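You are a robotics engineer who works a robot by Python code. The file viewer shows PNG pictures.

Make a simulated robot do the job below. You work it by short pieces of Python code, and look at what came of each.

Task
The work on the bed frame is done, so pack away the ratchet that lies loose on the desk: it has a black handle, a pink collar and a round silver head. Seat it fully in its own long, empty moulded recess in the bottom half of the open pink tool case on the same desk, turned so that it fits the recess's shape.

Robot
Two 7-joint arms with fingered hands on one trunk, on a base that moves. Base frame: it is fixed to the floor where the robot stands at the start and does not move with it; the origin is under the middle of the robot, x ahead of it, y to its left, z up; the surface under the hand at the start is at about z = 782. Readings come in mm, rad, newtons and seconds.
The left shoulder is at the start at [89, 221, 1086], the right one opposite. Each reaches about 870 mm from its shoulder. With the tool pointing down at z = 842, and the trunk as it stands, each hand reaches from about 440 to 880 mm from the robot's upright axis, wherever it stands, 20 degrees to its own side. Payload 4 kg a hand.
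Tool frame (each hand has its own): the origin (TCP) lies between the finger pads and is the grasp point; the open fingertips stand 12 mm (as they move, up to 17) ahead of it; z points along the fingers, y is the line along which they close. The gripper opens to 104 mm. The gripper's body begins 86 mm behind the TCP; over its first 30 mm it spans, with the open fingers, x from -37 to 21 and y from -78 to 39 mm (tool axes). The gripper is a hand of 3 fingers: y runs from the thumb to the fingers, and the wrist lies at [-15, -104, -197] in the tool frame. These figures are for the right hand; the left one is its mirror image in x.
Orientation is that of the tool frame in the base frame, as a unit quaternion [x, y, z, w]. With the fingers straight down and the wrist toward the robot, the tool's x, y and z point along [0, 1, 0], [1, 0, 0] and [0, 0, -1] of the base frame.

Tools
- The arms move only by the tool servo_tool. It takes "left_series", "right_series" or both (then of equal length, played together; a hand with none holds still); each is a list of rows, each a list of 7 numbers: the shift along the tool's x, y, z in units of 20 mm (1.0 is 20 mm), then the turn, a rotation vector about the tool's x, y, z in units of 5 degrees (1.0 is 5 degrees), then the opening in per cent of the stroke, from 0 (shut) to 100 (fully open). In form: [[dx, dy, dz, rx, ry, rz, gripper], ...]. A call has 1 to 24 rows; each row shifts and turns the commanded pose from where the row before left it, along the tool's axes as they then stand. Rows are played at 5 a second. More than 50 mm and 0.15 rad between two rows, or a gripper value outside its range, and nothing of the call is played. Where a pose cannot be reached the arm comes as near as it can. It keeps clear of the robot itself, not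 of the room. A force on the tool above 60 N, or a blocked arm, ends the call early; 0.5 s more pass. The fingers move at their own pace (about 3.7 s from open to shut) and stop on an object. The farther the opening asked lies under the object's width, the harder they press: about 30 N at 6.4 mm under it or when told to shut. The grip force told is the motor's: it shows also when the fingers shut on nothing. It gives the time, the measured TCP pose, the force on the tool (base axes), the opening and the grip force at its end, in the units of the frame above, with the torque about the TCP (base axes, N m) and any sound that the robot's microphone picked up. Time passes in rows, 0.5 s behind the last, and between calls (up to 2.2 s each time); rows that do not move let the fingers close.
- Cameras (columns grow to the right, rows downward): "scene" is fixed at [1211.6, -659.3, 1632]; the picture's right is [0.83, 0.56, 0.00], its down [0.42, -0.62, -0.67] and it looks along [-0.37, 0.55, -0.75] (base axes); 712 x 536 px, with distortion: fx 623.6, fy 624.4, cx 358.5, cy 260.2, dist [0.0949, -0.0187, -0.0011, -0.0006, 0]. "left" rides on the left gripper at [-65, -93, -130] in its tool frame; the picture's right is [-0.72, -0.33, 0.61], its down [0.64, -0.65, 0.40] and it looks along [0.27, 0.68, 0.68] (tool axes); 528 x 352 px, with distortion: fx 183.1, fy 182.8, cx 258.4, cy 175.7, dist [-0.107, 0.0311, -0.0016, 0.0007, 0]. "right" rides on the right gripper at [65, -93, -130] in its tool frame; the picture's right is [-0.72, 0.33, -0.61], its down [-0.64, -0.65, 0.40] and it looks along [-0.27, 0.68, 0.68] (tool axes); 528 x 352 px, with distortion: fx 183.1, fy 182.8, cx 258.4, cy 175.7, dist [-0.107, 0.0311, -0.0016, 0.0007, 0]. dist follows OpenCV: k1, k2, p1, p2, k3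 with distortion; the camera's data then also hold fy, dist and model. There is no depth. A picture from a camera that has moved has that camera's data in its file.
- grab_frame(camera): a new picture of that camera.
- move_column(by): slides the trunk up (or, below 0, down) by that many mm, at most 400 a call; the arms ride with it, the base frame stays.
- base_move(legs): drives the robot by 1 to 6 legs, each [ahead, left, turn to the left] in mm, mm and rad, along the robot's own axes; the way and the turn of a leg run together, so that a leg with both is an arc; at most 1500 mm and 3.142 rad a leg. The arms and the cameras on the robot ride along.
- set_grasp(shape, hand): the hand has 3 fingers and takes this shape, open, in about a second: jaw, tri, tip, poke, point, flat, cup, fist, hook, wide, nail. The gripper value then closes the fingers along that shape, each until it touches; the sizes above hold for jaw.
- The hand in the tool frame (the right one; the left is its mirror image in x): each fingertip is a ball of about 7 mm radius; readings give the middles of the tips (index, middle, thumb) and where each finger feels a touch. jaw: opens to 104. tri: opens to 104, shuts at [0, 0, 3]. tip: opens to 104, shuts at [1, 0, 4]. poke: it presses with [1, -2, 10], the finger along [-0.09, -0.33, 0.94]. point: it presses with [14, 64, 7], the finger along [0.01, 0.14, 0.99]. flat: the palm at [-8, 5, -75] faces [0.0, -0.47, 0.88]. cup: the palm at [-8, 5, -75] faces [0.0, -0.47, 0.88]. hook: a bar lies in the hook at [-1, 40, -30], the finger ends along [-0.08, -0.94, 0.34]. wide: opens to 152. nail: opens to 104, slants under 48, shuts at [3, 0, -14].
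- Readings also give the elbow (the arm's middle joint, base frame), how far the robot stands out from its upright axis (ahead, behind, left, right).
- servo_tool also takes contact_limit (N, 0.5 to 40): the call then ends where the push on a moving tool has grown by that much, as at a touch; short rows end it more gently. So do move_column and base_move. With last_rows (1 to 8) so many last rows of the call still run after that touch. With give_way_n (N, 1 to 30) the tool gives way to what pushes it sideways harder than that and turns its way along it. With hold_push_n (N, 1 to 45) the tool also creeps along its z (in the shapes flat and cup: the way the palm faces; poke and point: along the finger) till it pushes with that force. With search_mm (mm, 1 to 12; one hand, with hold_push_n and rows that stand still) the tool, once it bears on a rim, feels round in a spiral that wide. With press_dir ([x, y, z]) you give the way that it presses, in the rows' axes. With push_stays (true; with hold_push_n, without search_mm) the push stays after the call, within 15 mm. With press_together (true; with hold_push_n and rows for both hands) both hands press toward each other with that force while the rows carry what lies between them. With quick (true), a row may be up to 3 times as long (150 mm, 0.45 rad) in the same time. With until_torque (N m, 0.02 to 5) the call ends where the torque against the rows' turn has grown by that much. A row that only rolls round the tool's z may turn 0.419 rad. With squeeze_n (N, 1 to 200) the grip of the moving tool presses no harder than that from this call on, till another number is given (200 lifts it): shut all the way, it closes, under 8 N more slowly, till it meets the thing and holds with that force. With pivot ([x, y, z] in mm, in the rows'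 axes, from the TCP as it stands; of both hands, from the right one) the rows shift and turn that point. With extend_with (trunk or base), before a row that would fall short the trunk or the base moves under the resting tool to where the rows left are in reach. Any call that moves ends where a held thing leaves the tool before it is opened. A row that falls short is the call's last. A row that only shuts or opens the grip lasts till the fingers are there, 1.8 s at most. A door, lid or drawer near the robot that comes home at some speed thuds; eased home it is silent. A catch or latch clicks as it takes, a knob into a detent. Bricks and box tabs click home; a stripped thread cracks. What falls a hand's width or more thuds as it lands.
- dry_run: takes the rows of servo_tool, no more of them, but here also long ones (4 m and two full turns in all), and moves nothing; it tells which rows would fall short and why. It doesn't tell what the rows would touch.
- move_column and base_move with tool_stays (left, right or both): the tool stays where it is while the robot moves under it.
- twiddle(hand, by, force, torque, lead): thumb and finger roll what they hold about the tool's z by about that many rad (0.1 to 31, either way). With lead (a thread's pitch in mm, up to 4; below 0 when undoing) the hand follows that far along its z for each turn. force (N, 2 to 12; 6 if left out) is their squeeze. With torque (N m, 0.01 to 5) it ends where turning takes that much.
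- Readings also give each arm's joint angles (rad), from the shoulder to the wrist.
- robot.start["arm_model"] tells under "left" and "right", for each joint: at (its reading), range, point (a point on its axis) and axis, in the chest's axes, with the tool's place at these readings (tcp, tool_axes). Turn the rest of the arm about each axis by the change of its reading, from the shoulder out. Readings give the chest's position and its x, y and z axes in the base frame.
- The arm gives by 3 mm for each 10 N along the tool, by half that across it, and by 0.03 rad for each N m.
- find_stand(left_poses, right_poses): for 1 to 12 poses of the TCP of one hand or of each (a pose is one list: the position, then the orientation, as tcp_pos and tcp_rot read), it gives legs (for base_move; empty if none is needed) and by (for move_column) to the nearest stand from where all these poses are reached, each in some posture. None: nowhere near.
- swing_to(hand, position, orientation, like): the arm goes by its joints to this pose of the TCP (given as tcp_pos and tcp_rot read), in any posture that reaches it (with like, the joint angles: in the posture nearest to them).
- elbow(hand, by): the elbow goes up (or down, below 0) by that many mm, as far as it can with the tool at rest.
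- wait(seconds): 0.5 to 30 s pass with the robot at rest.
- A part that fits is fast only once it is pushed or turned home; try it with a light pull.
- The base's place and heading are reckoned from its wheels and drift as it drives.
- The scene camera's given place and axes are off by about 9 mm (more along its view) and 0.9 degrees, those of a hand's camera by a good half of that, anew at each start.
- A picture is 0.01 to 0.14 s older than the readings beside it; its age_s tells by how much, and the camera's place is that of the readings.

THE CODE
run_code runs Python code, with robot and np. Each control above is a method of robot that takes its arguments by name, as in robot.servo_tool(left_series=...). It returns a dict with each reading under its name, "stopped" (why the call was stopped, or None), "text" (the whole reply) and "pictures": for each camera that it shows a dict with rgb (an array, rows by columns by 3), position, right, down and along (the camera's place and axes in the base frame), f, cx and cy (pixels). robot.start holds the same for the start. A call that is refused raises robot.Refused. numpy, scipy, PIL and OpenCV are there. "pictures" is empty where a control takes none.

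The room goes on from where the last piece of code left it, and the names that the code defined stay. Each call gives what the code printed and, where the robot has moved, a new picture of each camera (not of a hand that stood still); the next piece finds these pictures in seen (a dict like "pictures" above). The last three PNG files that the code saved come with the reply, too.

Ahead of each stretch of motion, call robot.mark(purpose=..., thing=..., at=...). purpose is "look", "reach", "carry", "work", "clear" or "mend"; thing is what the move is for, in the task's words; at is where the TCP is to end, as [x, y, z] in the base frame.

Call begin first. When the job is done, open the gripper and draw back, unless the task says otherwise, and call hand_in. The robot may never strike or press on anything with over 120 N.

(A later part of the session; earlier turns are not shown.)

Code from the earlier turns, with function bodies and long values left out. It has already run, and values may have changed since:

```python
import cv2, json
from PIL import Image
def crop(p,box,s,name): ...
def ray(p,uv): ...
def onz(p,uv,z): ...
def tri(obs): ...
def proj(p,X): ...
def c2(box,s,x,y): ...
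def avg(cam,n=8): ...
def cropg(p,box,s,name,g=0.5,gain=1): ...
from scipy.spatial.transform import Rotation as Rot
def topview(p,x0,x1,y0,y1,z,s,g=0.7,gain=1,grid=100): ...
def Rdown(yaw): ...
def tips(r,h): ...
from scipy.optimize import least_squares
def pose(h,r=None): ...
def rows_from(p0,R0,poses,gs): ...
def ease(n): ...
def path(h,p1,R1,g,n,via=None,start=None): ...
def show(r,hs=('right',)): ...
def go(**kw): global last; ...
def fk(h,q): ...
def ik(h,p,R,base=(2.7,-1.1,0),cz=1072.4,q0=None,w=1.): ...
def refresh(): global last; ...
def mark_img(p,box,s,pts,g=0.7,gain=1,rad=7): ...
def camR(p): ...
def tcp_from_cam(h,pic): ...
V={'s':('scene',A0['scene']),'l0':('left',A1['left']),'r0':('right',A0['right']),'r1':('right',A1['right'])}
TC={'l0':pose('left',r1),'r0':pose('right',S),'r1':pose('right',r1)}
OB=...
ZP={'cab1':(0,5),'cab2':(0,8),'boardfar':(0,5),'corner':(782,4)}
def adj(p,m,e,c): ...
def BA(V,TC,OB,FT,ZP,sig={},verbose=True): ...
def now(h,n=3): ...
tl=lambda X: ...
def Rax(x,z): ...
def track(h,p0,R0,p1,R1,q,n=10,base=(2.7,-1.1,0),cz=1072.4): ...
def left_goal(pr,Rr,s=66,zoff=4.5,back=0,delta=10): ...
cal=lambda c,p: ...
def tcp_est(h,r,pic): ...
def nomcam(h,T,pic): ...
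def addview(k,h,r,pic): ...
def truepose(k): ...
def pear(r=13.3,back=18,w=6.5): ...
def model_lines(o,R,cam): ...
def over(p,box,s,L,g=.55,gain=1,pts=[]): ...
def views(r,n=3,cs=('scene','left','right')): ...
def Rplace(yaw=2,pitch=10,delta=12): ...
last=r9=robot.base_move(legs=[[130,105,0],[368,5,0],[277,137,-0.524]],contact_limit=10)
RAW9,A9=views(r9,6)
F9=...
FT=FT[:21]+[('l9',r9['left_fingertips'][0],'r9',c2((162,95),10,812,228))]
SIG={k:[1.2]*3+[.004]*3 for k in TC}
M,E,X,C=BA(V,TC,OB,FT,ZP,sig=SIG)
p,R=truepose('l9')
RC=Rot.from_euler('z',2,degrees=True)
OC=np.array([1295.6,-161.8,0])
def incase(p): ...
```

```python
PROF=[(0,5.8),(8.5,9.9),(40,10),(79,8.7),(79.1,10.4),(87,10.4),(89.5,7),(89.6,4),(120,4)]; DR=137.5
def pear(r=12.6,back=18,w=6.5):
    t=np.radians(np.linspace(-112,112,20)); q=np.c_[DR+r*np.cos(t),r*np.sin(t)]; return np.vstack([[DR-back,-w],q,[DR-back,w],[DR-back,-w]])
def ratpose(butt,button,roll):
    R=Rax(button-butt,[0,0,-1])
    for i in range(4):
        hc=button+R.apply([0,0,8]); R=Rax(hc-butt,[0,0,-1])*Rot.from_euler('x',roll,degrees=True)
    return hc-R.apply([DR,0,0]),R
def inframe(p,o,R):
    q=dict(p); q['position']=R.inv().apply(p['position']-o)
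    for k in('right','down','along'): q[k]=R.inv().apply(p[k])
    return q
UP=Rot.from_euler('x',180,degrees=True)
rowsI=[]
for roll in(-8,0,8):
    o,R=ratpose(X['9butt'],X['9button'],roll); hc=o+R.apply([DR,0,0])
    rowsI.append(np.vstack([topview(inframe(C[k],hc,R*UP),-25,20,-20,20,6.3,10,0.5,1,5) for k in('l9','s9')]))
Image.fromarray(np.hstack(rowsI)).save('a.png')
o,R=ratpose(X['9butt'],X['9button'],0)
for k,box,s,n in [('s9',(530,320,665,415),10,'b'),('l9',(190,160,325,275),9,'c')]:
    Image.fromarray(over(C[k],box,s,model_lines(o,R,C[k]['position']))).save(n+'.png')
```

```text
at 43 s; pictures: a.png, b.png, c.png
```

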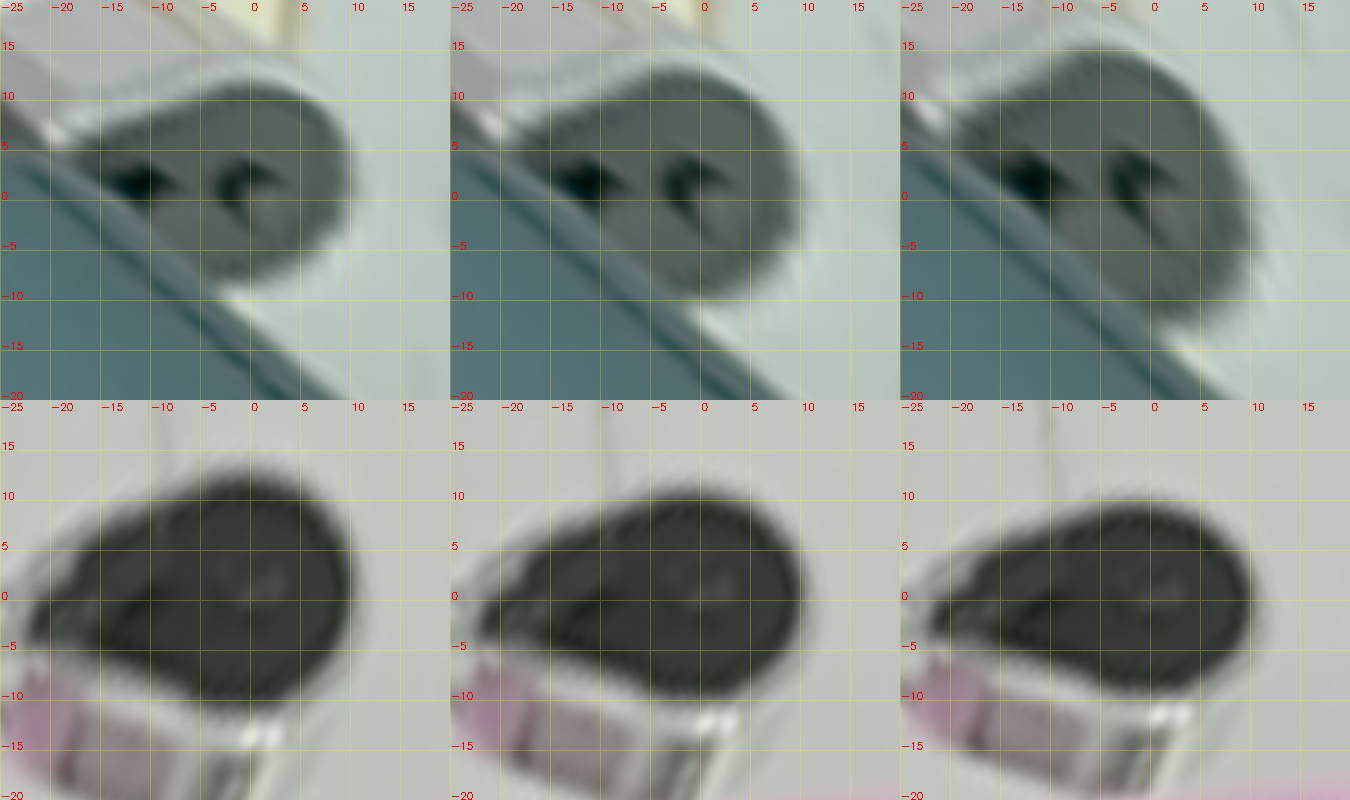

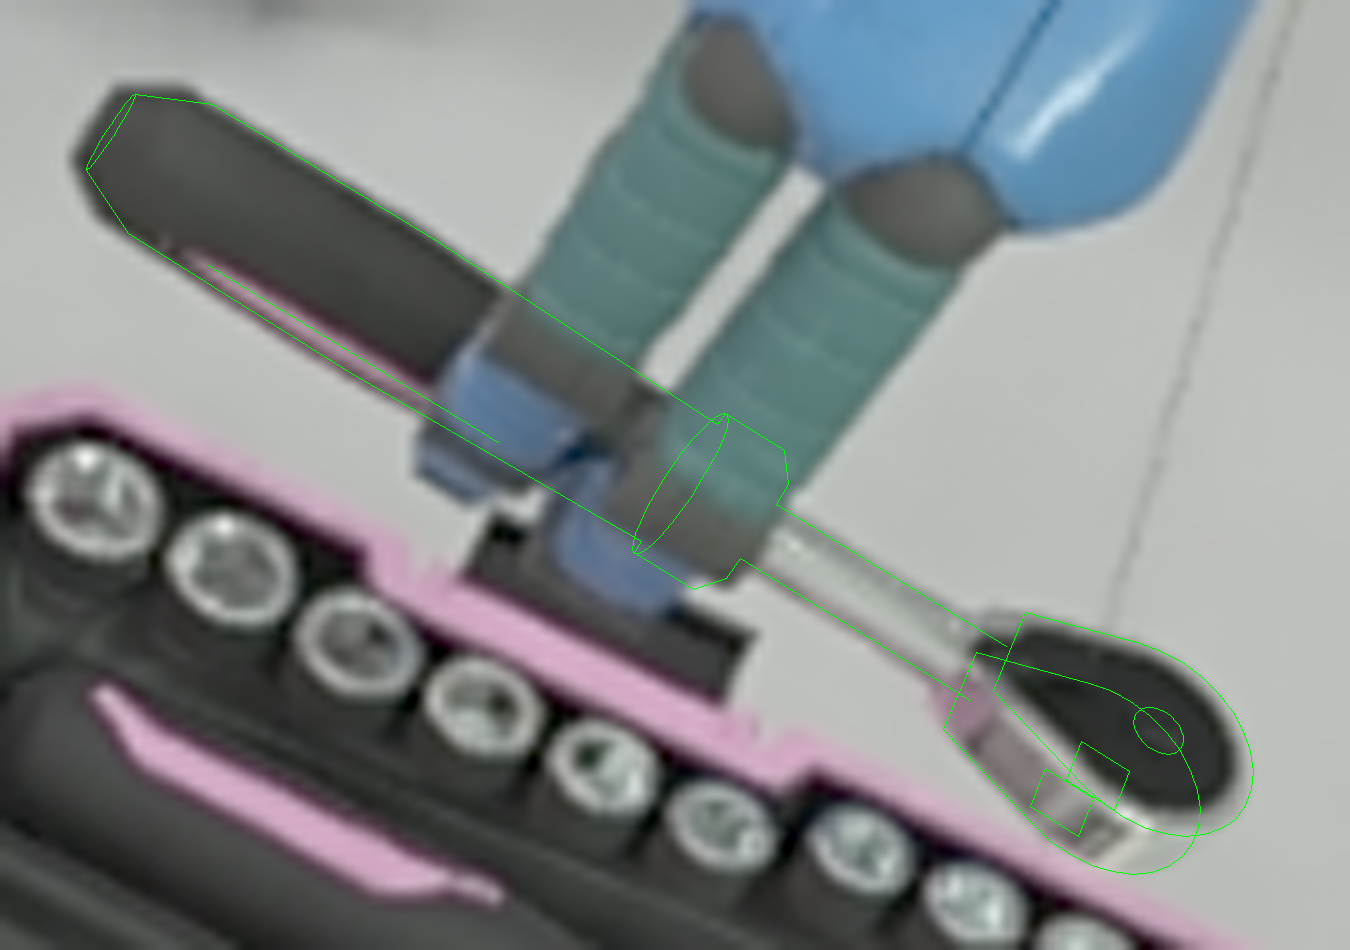

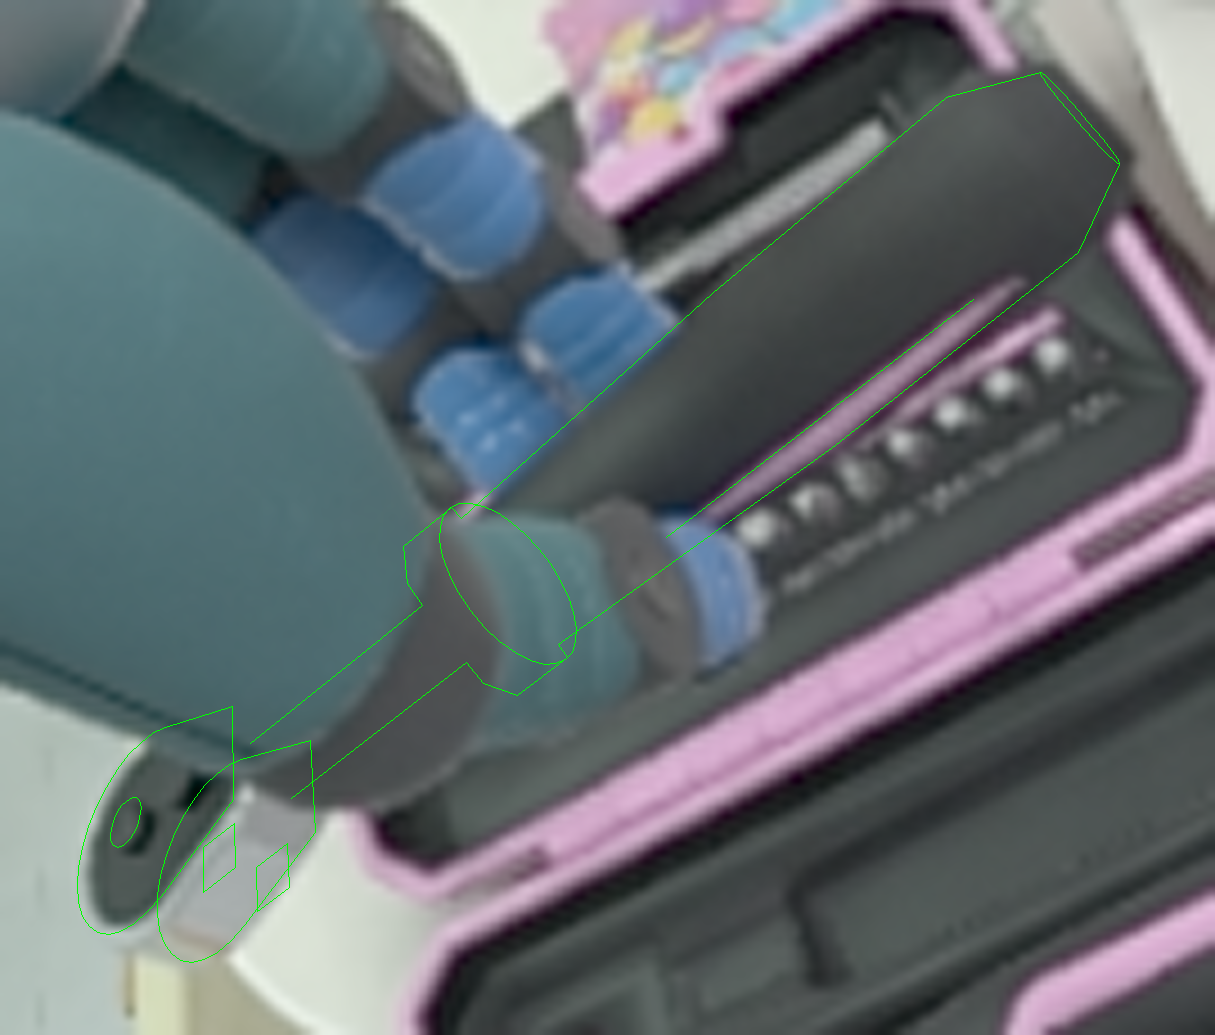

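```python
o,R=ratpose(X['9butt'],X['9button']+[-.7,1,-.3],-3.3); hc=o+R.apply([DR,0,0])
pt,Rt=truepose('l9'); H_t=Rt.inv().apply(hc-pt); R_t=Rt.inv()*R; print(H_t,R_t.as_euler('xyz',degrees=True))
def goal(hx,hy,hz,pitch,yaw=1.8):
    Rg=Rplace(yaw,pitch,0)*R_t.inv(); return OC+RC.apply([hx,hy,hz])-Rg.apply(H_t),Rg
pg,Rg=goal(-1.2,-.2,819,9.5); pf,_=goal(-1.2,-.2,800.5,9.5)
print(pg,pf,'tips at end',RC.inv().apply(Rg.apply(r9['left_fingertips'])+pf-OC).round(1))
off=pt-pose('left')[0]
robot.mark(purpose='carry',thing='ratchet',at=[float(v) for v in (pf-off).round()])
r10=go(left_series=path('left',pg,Rg,0,11,via=pg+[0,0,70],start=(pt,Rt)))
RAW10,A10=views(r10,6)
cropg(A10['left'],(170,140,400,352),6,'a.png',0.55,1.15)
cropg(A10['right'],(162,95,282,205),10,'b.png',0.55,1.15)
cropg(A10['scene'],(495,320,670,500),7,'c.png',0.55,1.15)
```

```text
[77.23950869  2.25039958  6.90846446] [ 8.62611441 -0.9709554   0.39953255]
[1218.93820539 -161.88017213  836.97388407] [1218.93820539 -161.88017213  818.47388407] tips at end [[-82.9 -12.5 817.3]
 [-66.5 -11.4 815.1]
 [-76.7  17.  813.6]]
t 46.2 stopped None base [780.3, 162.3, -0.518] out [581.0, 341.0, 418.0, 612.0]
{'tcp_pos': [1207.0, -163.2, 837.7], 'tcp_rot': [0.994, 0.031, -0.074, 0.075], 'contact_force': [-0.1, 0.6, 0.3], 'torque': [0.0, 0.04, -0.02], 'finger_gap': 11.6, 'gripper_force': 25.5, 'shape': 'jaw', 'fingertips': [[-5.0, 13.0, 4.4], [10.4, 13.6, 3.9], [0.7, -15.0, 2.6]], 'touch': [[-6.9, 9.1, 3.9], [11.0, 9.8, 4.2], [0.6, -9.5, 3.1]], 'joint angles': [1.035, 0.663, -0.988, 1.803, 1.173, -0.922, 0.295], 'elbow': [1266.6, 291.0, 970.7]}
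at 46 s; pictures: scene, left, a.png, b.png, c.png
```

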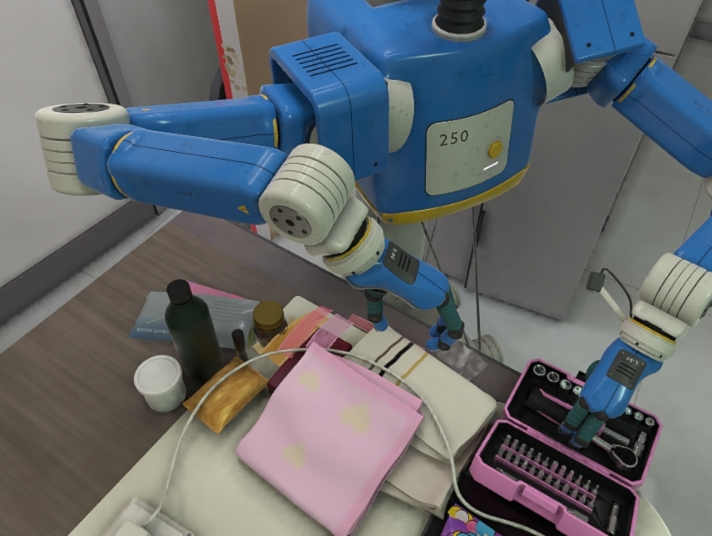

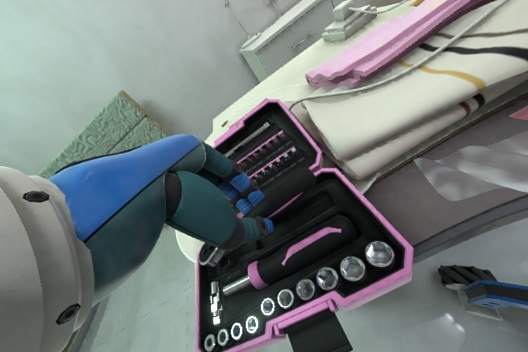

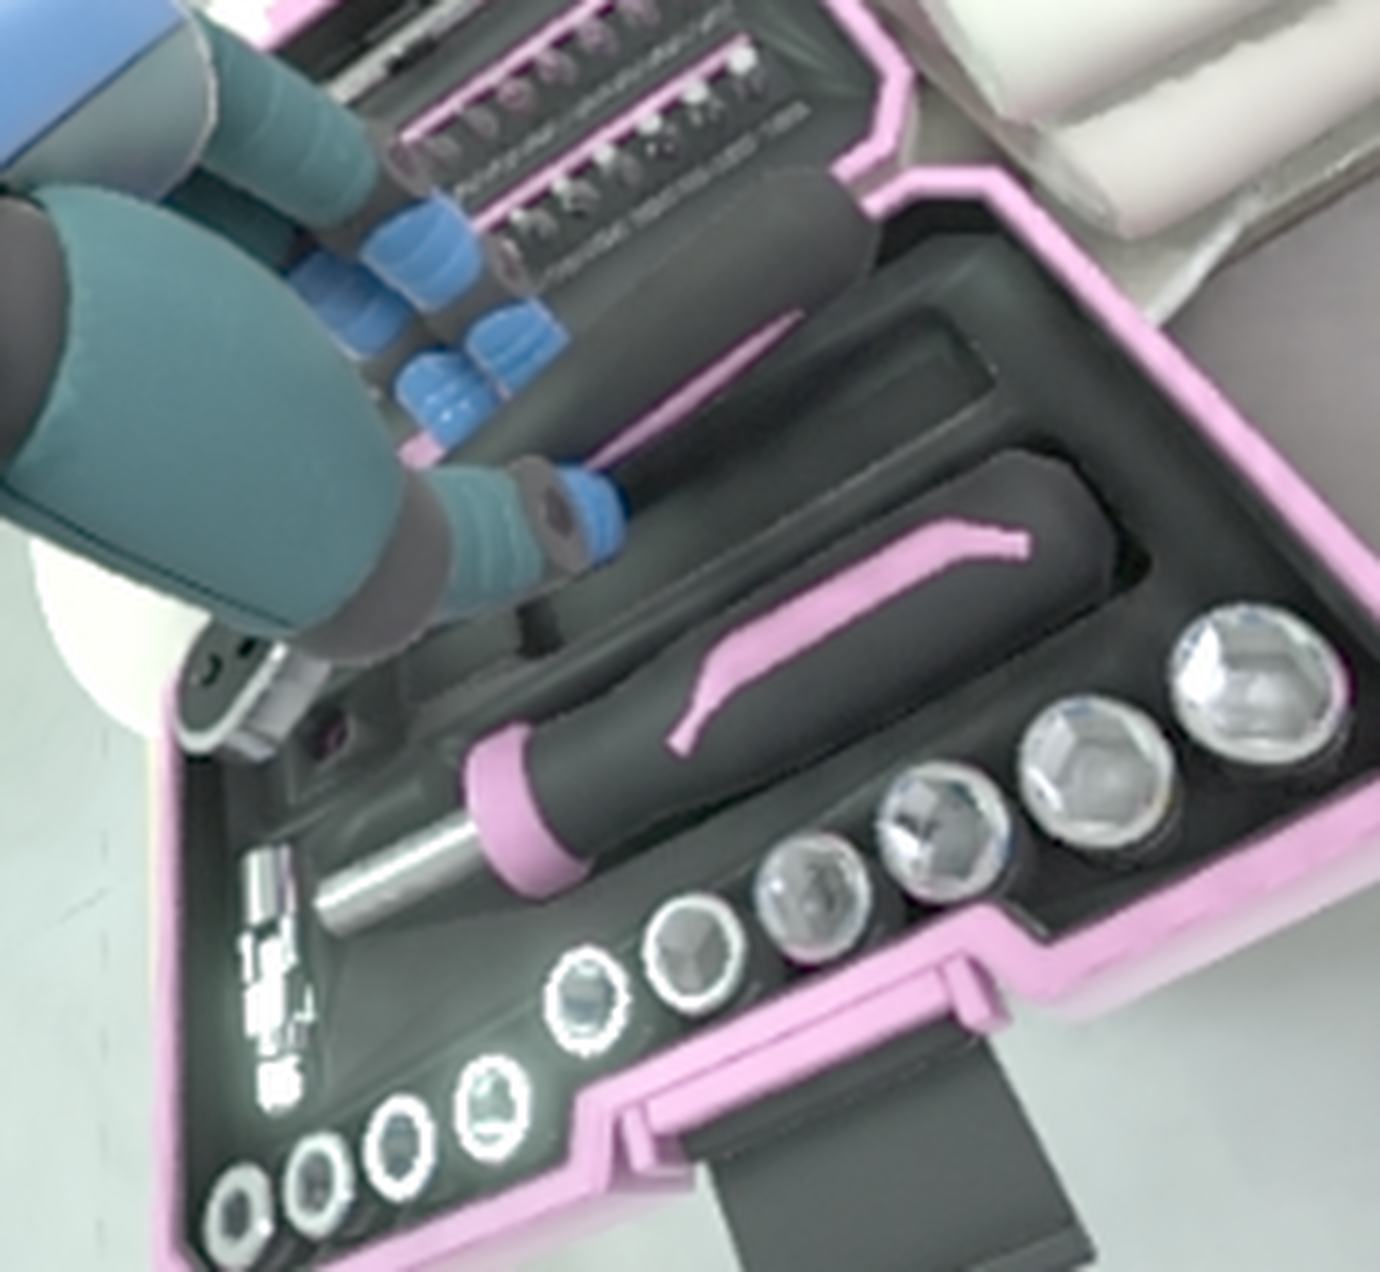

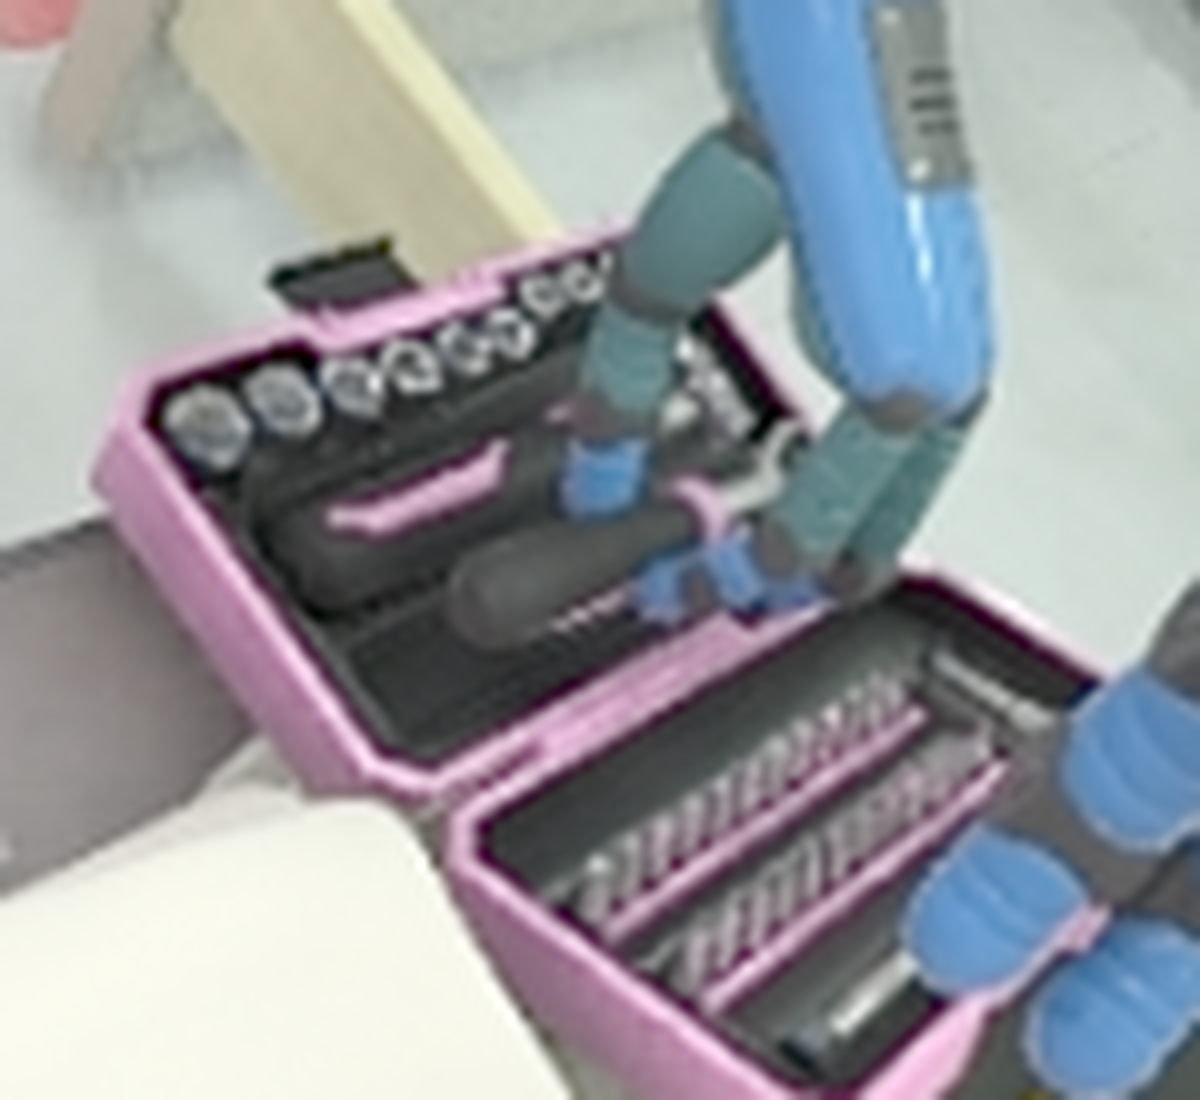

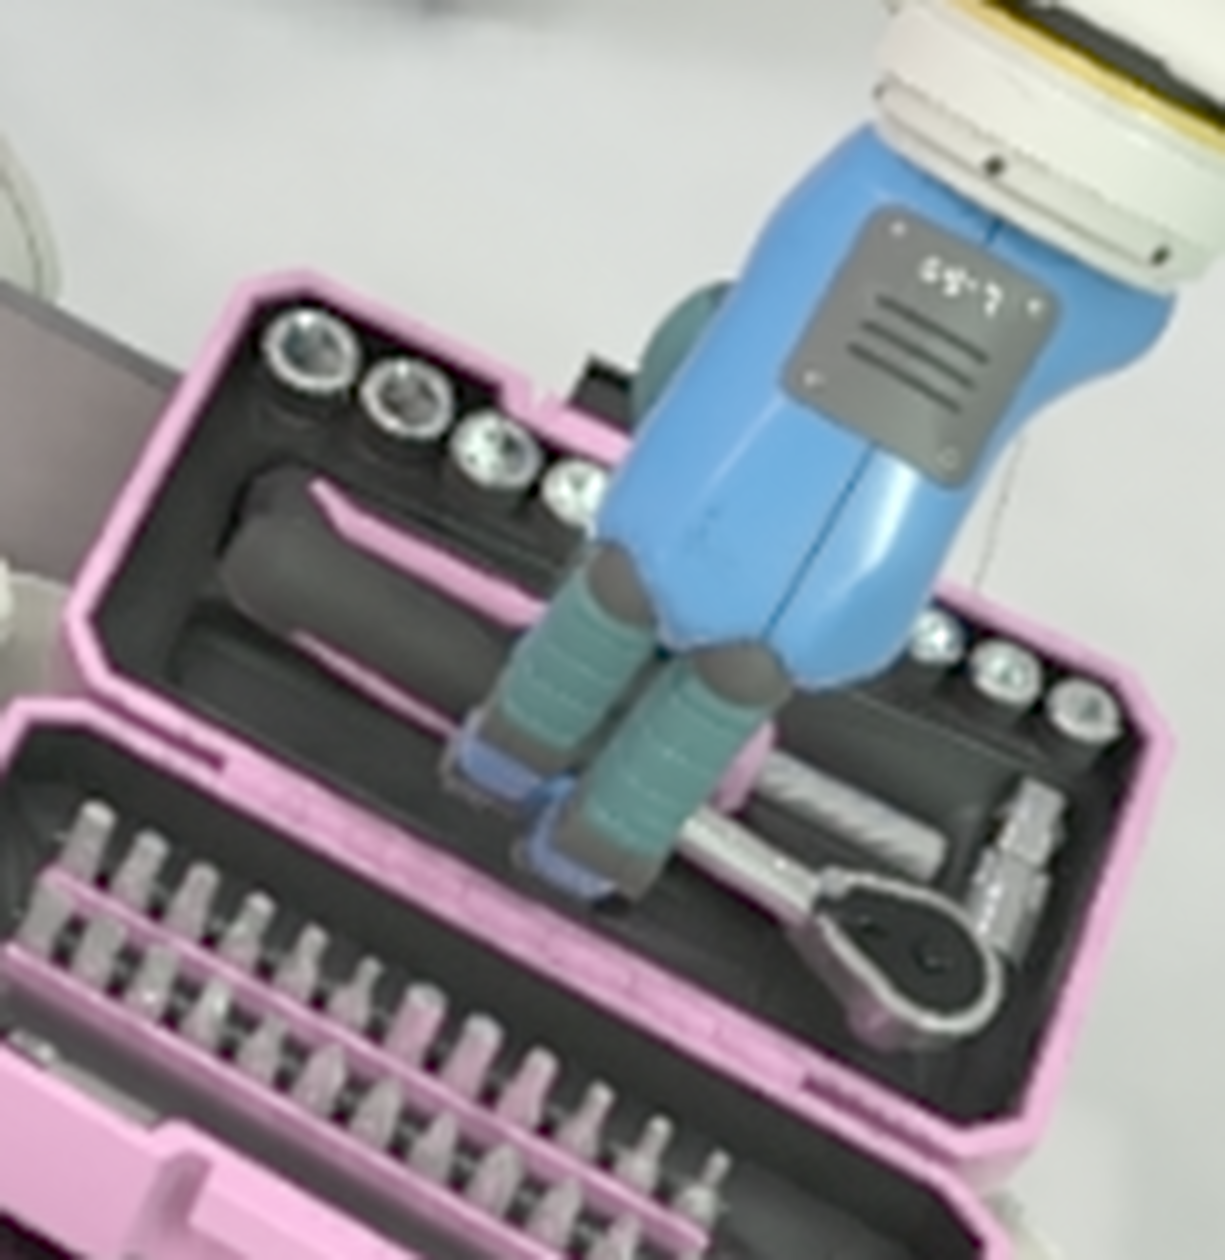

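```python
addview('l10','left',r10,RAW10['left']);V['s10']=('scene',RAW10['scene'])
for n,uv in {'s1':(1260,682),'s2':(1096,772),'s3':(944,831),'s4':(812,897),'s5':(694,952),'s6':(587,999),'s7':(492,1106),'s8':(400,1147),'s9':(318,1184),'s10':(240,1215),'in1':(1028,545),'in2':(677,748),'A':(908,198),'B':(982,198),'F':(180,1240),'hole':(330,733)}.items():
    OB[n]['l10']=c2((170,140),6,*uv)
OB['10button']={'l10':c2((170,140),6,204,662),'s10':c2((495,320),7,928,950)}
OB['10butt']={'l10':c2((170,140),6,853,201),'s10':c2((495,320),7,238,548)}
SIG['l10']=SIG['l9']
M,E,X,C=BA(V,TC,OB,FT,ZP,sig=SIG,verbose=False)
for k in('l9','l10'): print(k,E[k][:3].round(1),np.degrees(E[k][3:]).round(2))
cf=lambda x:RC.inv().apply(np.array(x)-OC).round(1)
for n in ('hole','A','H','10button','10butt'): print(n,cf(X[n]))
pt,Rt=truepose('l10'); hc=pt+Rt.apply(H_t); R=Rt*R_t; o=hc-R.apply([DR,0,0]); print('pred head',cf(hc),'butt',cf(o),'button',cf(hc-R.apply([0,0,8])))
def recess():
    L=[]
    for x0,x1,w in((-143,-48,11.5),(-22,14,14)): L.append(np.array([[x0,-w,798],[x1,-w,798],[x1,w,798],[x0,w,798],[x0,-w,798]]))
    t=np.linspace(0,2*np.pi,30); L.append(np.c_[-.7+5.5*np.cos(t),-.3+5.5*np.sin(t),np.full(30,792)])
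    return [RC.apply(l)+OC for l in L]
Image.fromarray(np.vstack([np.hstack([topview(inframe(C[k],hc,R*UP),-25,20,-20,20,6.3,14,0.5,1,5) for k in('l10','s10')]),topview(incase(C['l10']),-155,25,-25,25,798,7,.9,4.5,10)[:,:1260],topview(incase(C['l10']),-155,25,-25,25,792,7,.9,4.5,10)[:,:1260]])).save('a.png')
for k,box,s,n in [('s10',(510,380,650,485),9,'b'),('l10',(190,160,345,285),8,'c')]:
    Image.fromarray(over(C[k],box,s,model_lines(o,R,C[k]['position'])+recess(),gain=1.5)).save(n+'.png')
```

```text
l9 [11.5  0.5  0.5] [-0.02  0.15 -0.62]
l10 [10.7  0.1 -0.3] [ 0.05 -0.07 -0.52]
hole [-8.000e-01 -4.000e-01  7.939e+02]
A [-149.5  -22.9  809.9]
H [ 15.4 -22.4 808.9]
10button [ -1.4  -3.1 828.4]
10butt [-138.5   -0.9  840.6]
pred head [ -2.1  -1.8 819.3] butt [-137.7   -1.5  842.2] button [-8.000e-01 -1.800e+00  8.272e+02]
at 46 s; pictures: a.png, b.png, c.png
```

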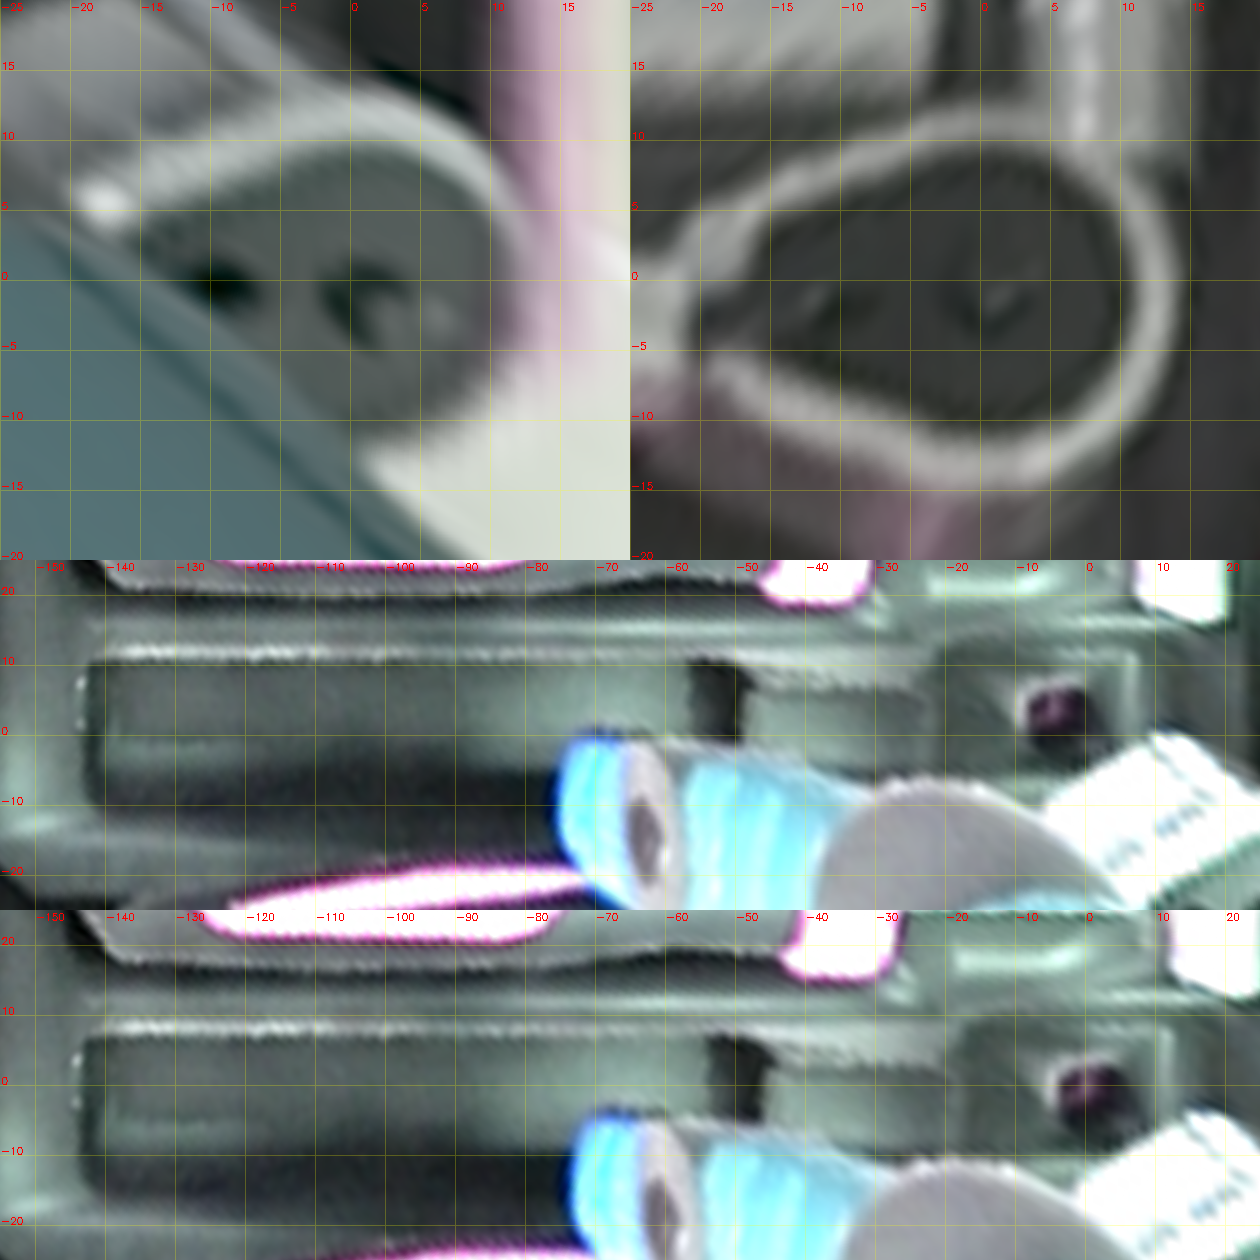

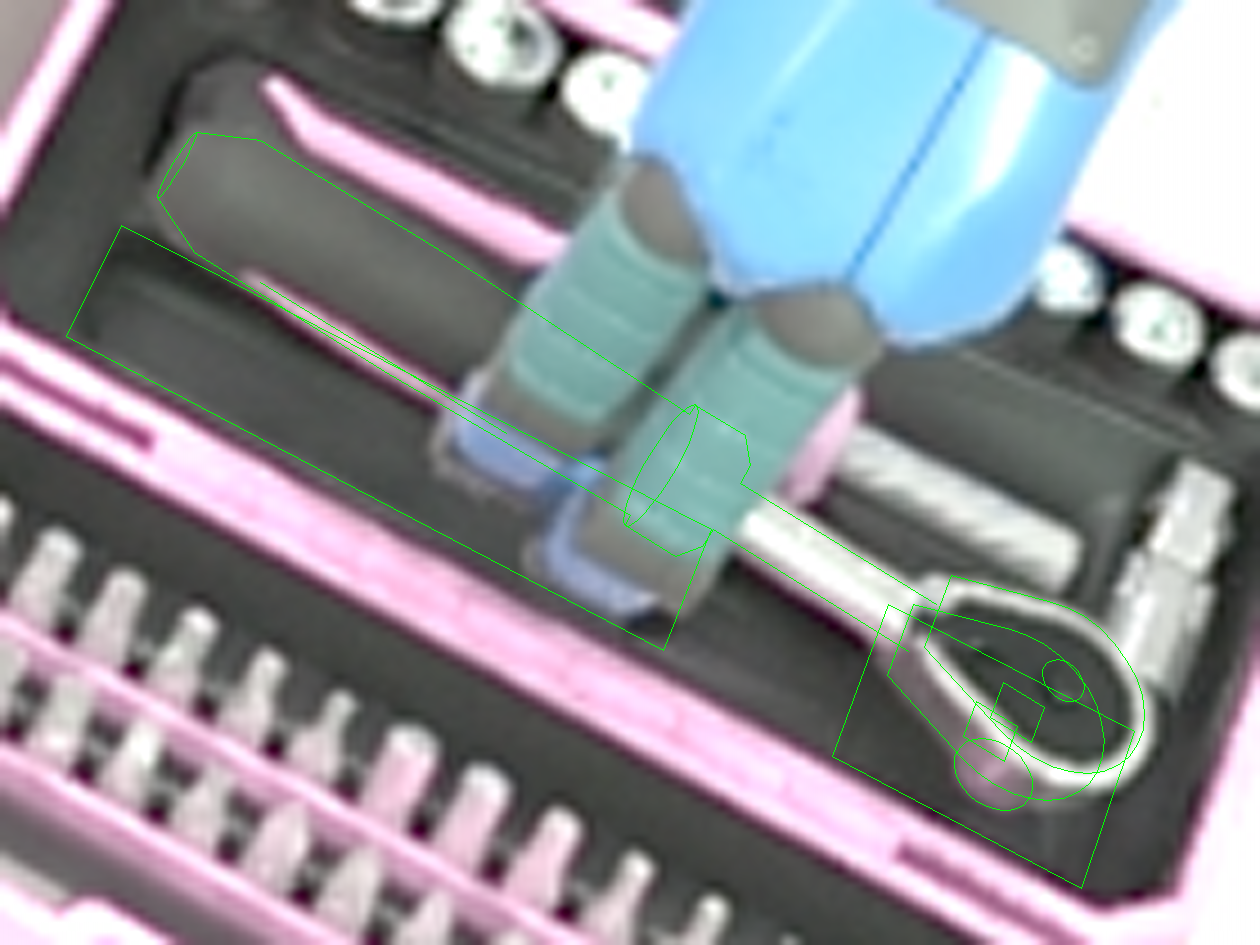

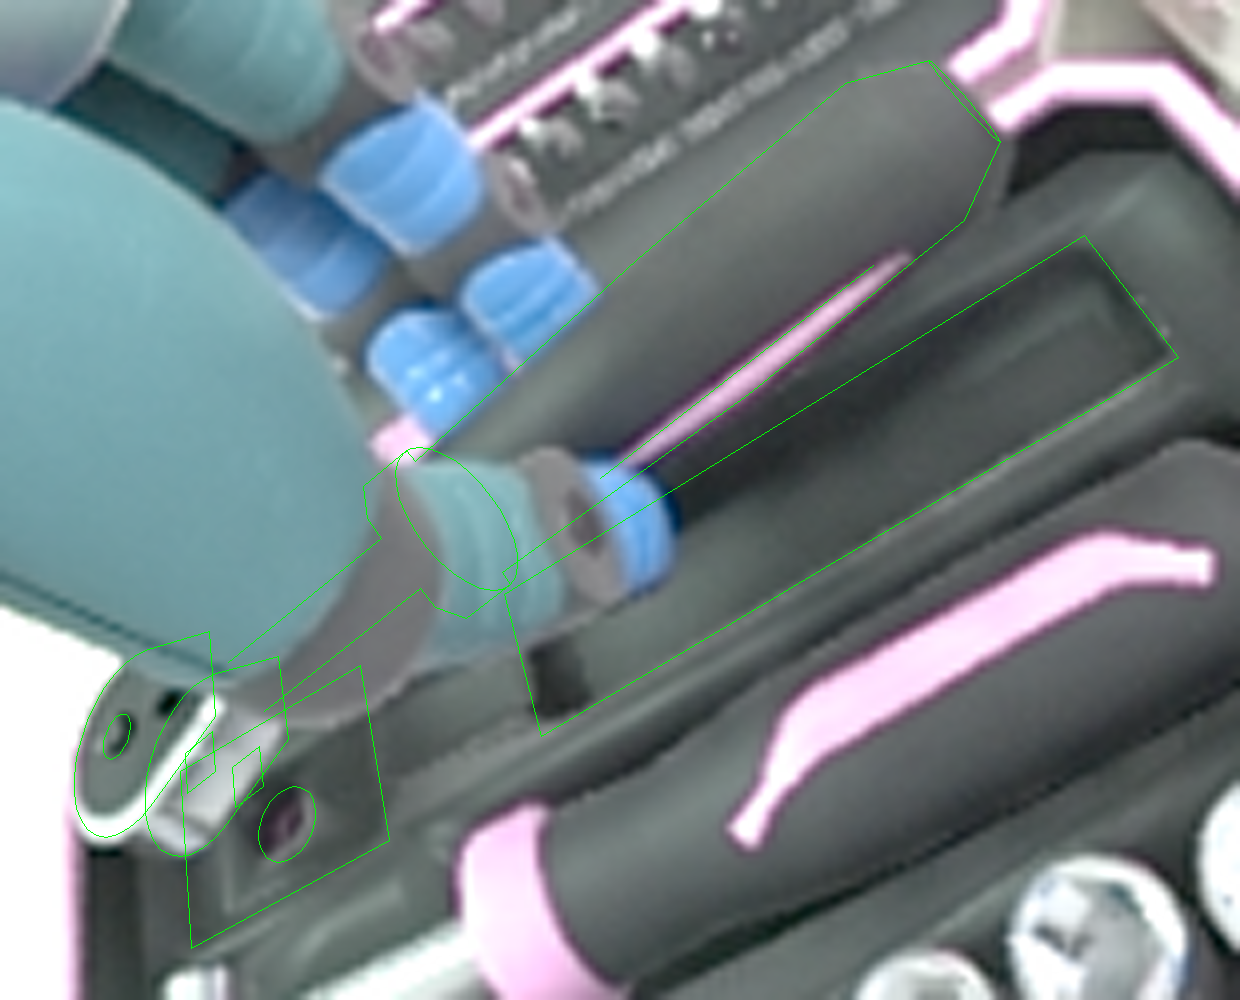

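```python
hc_now=OC+RC.apply([-1.8,-2.9,819.4]); H_t=Rt.inv().apply(hc_now-pt)
Rg=Rot.from_euler('z',.6,degrees=True)*Rt
ps=[(OC+RC.apply([x,y,z])-Rg.apply(H_t),Rg) for x,y,z in [(-.6,-1.6,817.5),(.5,-.4,815)]+[(.5,-.4,z) for z in (812.5,810.5,808.8,807.3,806,804.7,803.4,802.2,801.1,800.1,799.2,798.4)]]
r11=go(left_series=rows_from(pt,Rt,ps,[0]*len(ps)),contact_limit=3)
print(r11['text'][:300])
def pnp_left(raw_view,ref_view):
    # refine the left camera on the case by tracking socket/inlay points from the reference view
    ns=['s1','s2','s3','s4','s5','s6','s7','s8','in1','in2','B']; z=810; got=[]
    for n in ns:
        x=X[n]; w=9
        a=topview(ref_view,x[0]-w,x[0]+w,x[1]-w,x[1]+w,x[2],4,.7,1,0); b=topview(raw_view,x[0]-w-6,x[0]+w+6,x[1]-w-6,x[1]+w+6,x[2],4,.7,1,0)
        m=cv2.matchTemplate(b,a,cv2.TM_CCOEFF_NORMED); _,v,_,l=cv2.minMaxLoc(m)
        if v>.7: got.append((x,proj(raw_view,x+[l[0]/4-6,6-l[1]/4,0])[0]))
    c=X['in2']
    s=least_squares(lambda e:np.r_[np.concatenate([(proj(adj(raw_view,np.zeros(6),e,c),x)[0]-u)/.4 for x,u in got]),e/np.array([2,2,1,.003,.003,.004])],np.zeros(6),loss='soft_l1',x_scale=[1,1,1,.01,.01,.01])
    print('pnp',len(got),s.x[:3].round(1),np.degrees(s.x[3:]).round(2),np.abs(s.fun[:-6]).max().round(1))
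    return adj(raw_view,np.zeros(6),s.x,c),s.x
def look(r,n=5):
    raw,A=views(r,n); T=tcp_est('left',r,raw['left'])
    A['left'],e=pnp_left(adj(A['left'],np.zeros(6),E['l10'],T[0]),C['l10'])
    q=dict(C['r9']);q['rgb']=raw['right']['rgb'];A['right']=q
    return A,(T[0]+E['l10'][:3]+e[:3],Rot.from_rotvec(e[3:])*Rot.from_rotvec(E['l10'][3:])*T[1])
A11,(pt,Rt)=look(r11)
hc=pt+Rt.apply(H_t); R=Rt*R_t; o=hc-R.apply([DR,0,0]); print('pred head',cf(hc),'tips',cf(Rt.apply(r11['left_fingertips'])+pt))
Image.fromarray(np.hstack([topview(inframe(A11[k],hc,R*UP),-25,20,-20,20,6.3,14,0.5,1,5) for k in('left','scene')])).save('a.png')
for k,box,s,n in [('scene',(510,380,650,485),9,'b'),('left',(180,150,345,285),8,'c')]:
    Image.fromarray(over(A11[k],box,s,recess(),gain=1.5)).save(n+'.png')
```

```text
t 49.3 stopped None base [780.3, 162.3, -0.518] out [582.0, 341.0, 420.0, 612.0]
{'tcp_pos': [1210.1, -161.4, 816.3], 'tcp_rot': [0.994, 0.037, -0.072, 0.077], 'contact_force': [-0.7, 1.2, 0.6], 'torque': [0.03, -0.04, -0.01], 'finger_gap': 11.4, 'gripper_force': 24.8, 'shape': 'jaw', 'fingertips': [[-5.0, 14.2, 4.2], [10.4, 13.6, 3.9], [0.7, -15.0, 2.6]], 'touch': [[-5.9, 10.4, 4.3], [11.5, 10.4, 4.2], [-0.9, -10.4, 3.8]], 'joint angles': [1.0, 0.66, -1.004, 1.792, 1.136, -0.894, 0.291], 'elbow': [1260.1, 294.8, 965.0]}
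clock: 49.3
left_tcp_pos: [1210.1, -161.4, 816.3]
left_tcp_rot: [0.994, 0.037, -0.072, 0.077]
left_contact_force: [-0.7, 1.2, 0.6]
left_torque: [0.03, -0.04, -0.01]
left_finger_gap: 11.4
left_gripper_force: 24.8
left_shape: jaw
left_fingertips: [[-5.0, 14.2, 4.2], [10.4, 13.6, 3.9], [0.7, -15.0, 2.6
pnp 11 [-0.1 -0.5  0.7] [-0.01  0.01 -0.  ] 6.2
pred head [3.000e-01 2.000e-01 7.997e+02] tips [[-80.5 -11.6 816.1]
 [-65.2 -10.7 814. ]
 [-75.8  17.6 812.6]]
at 49 s; pictures: scene, left, a.png, b.png, c.png
```

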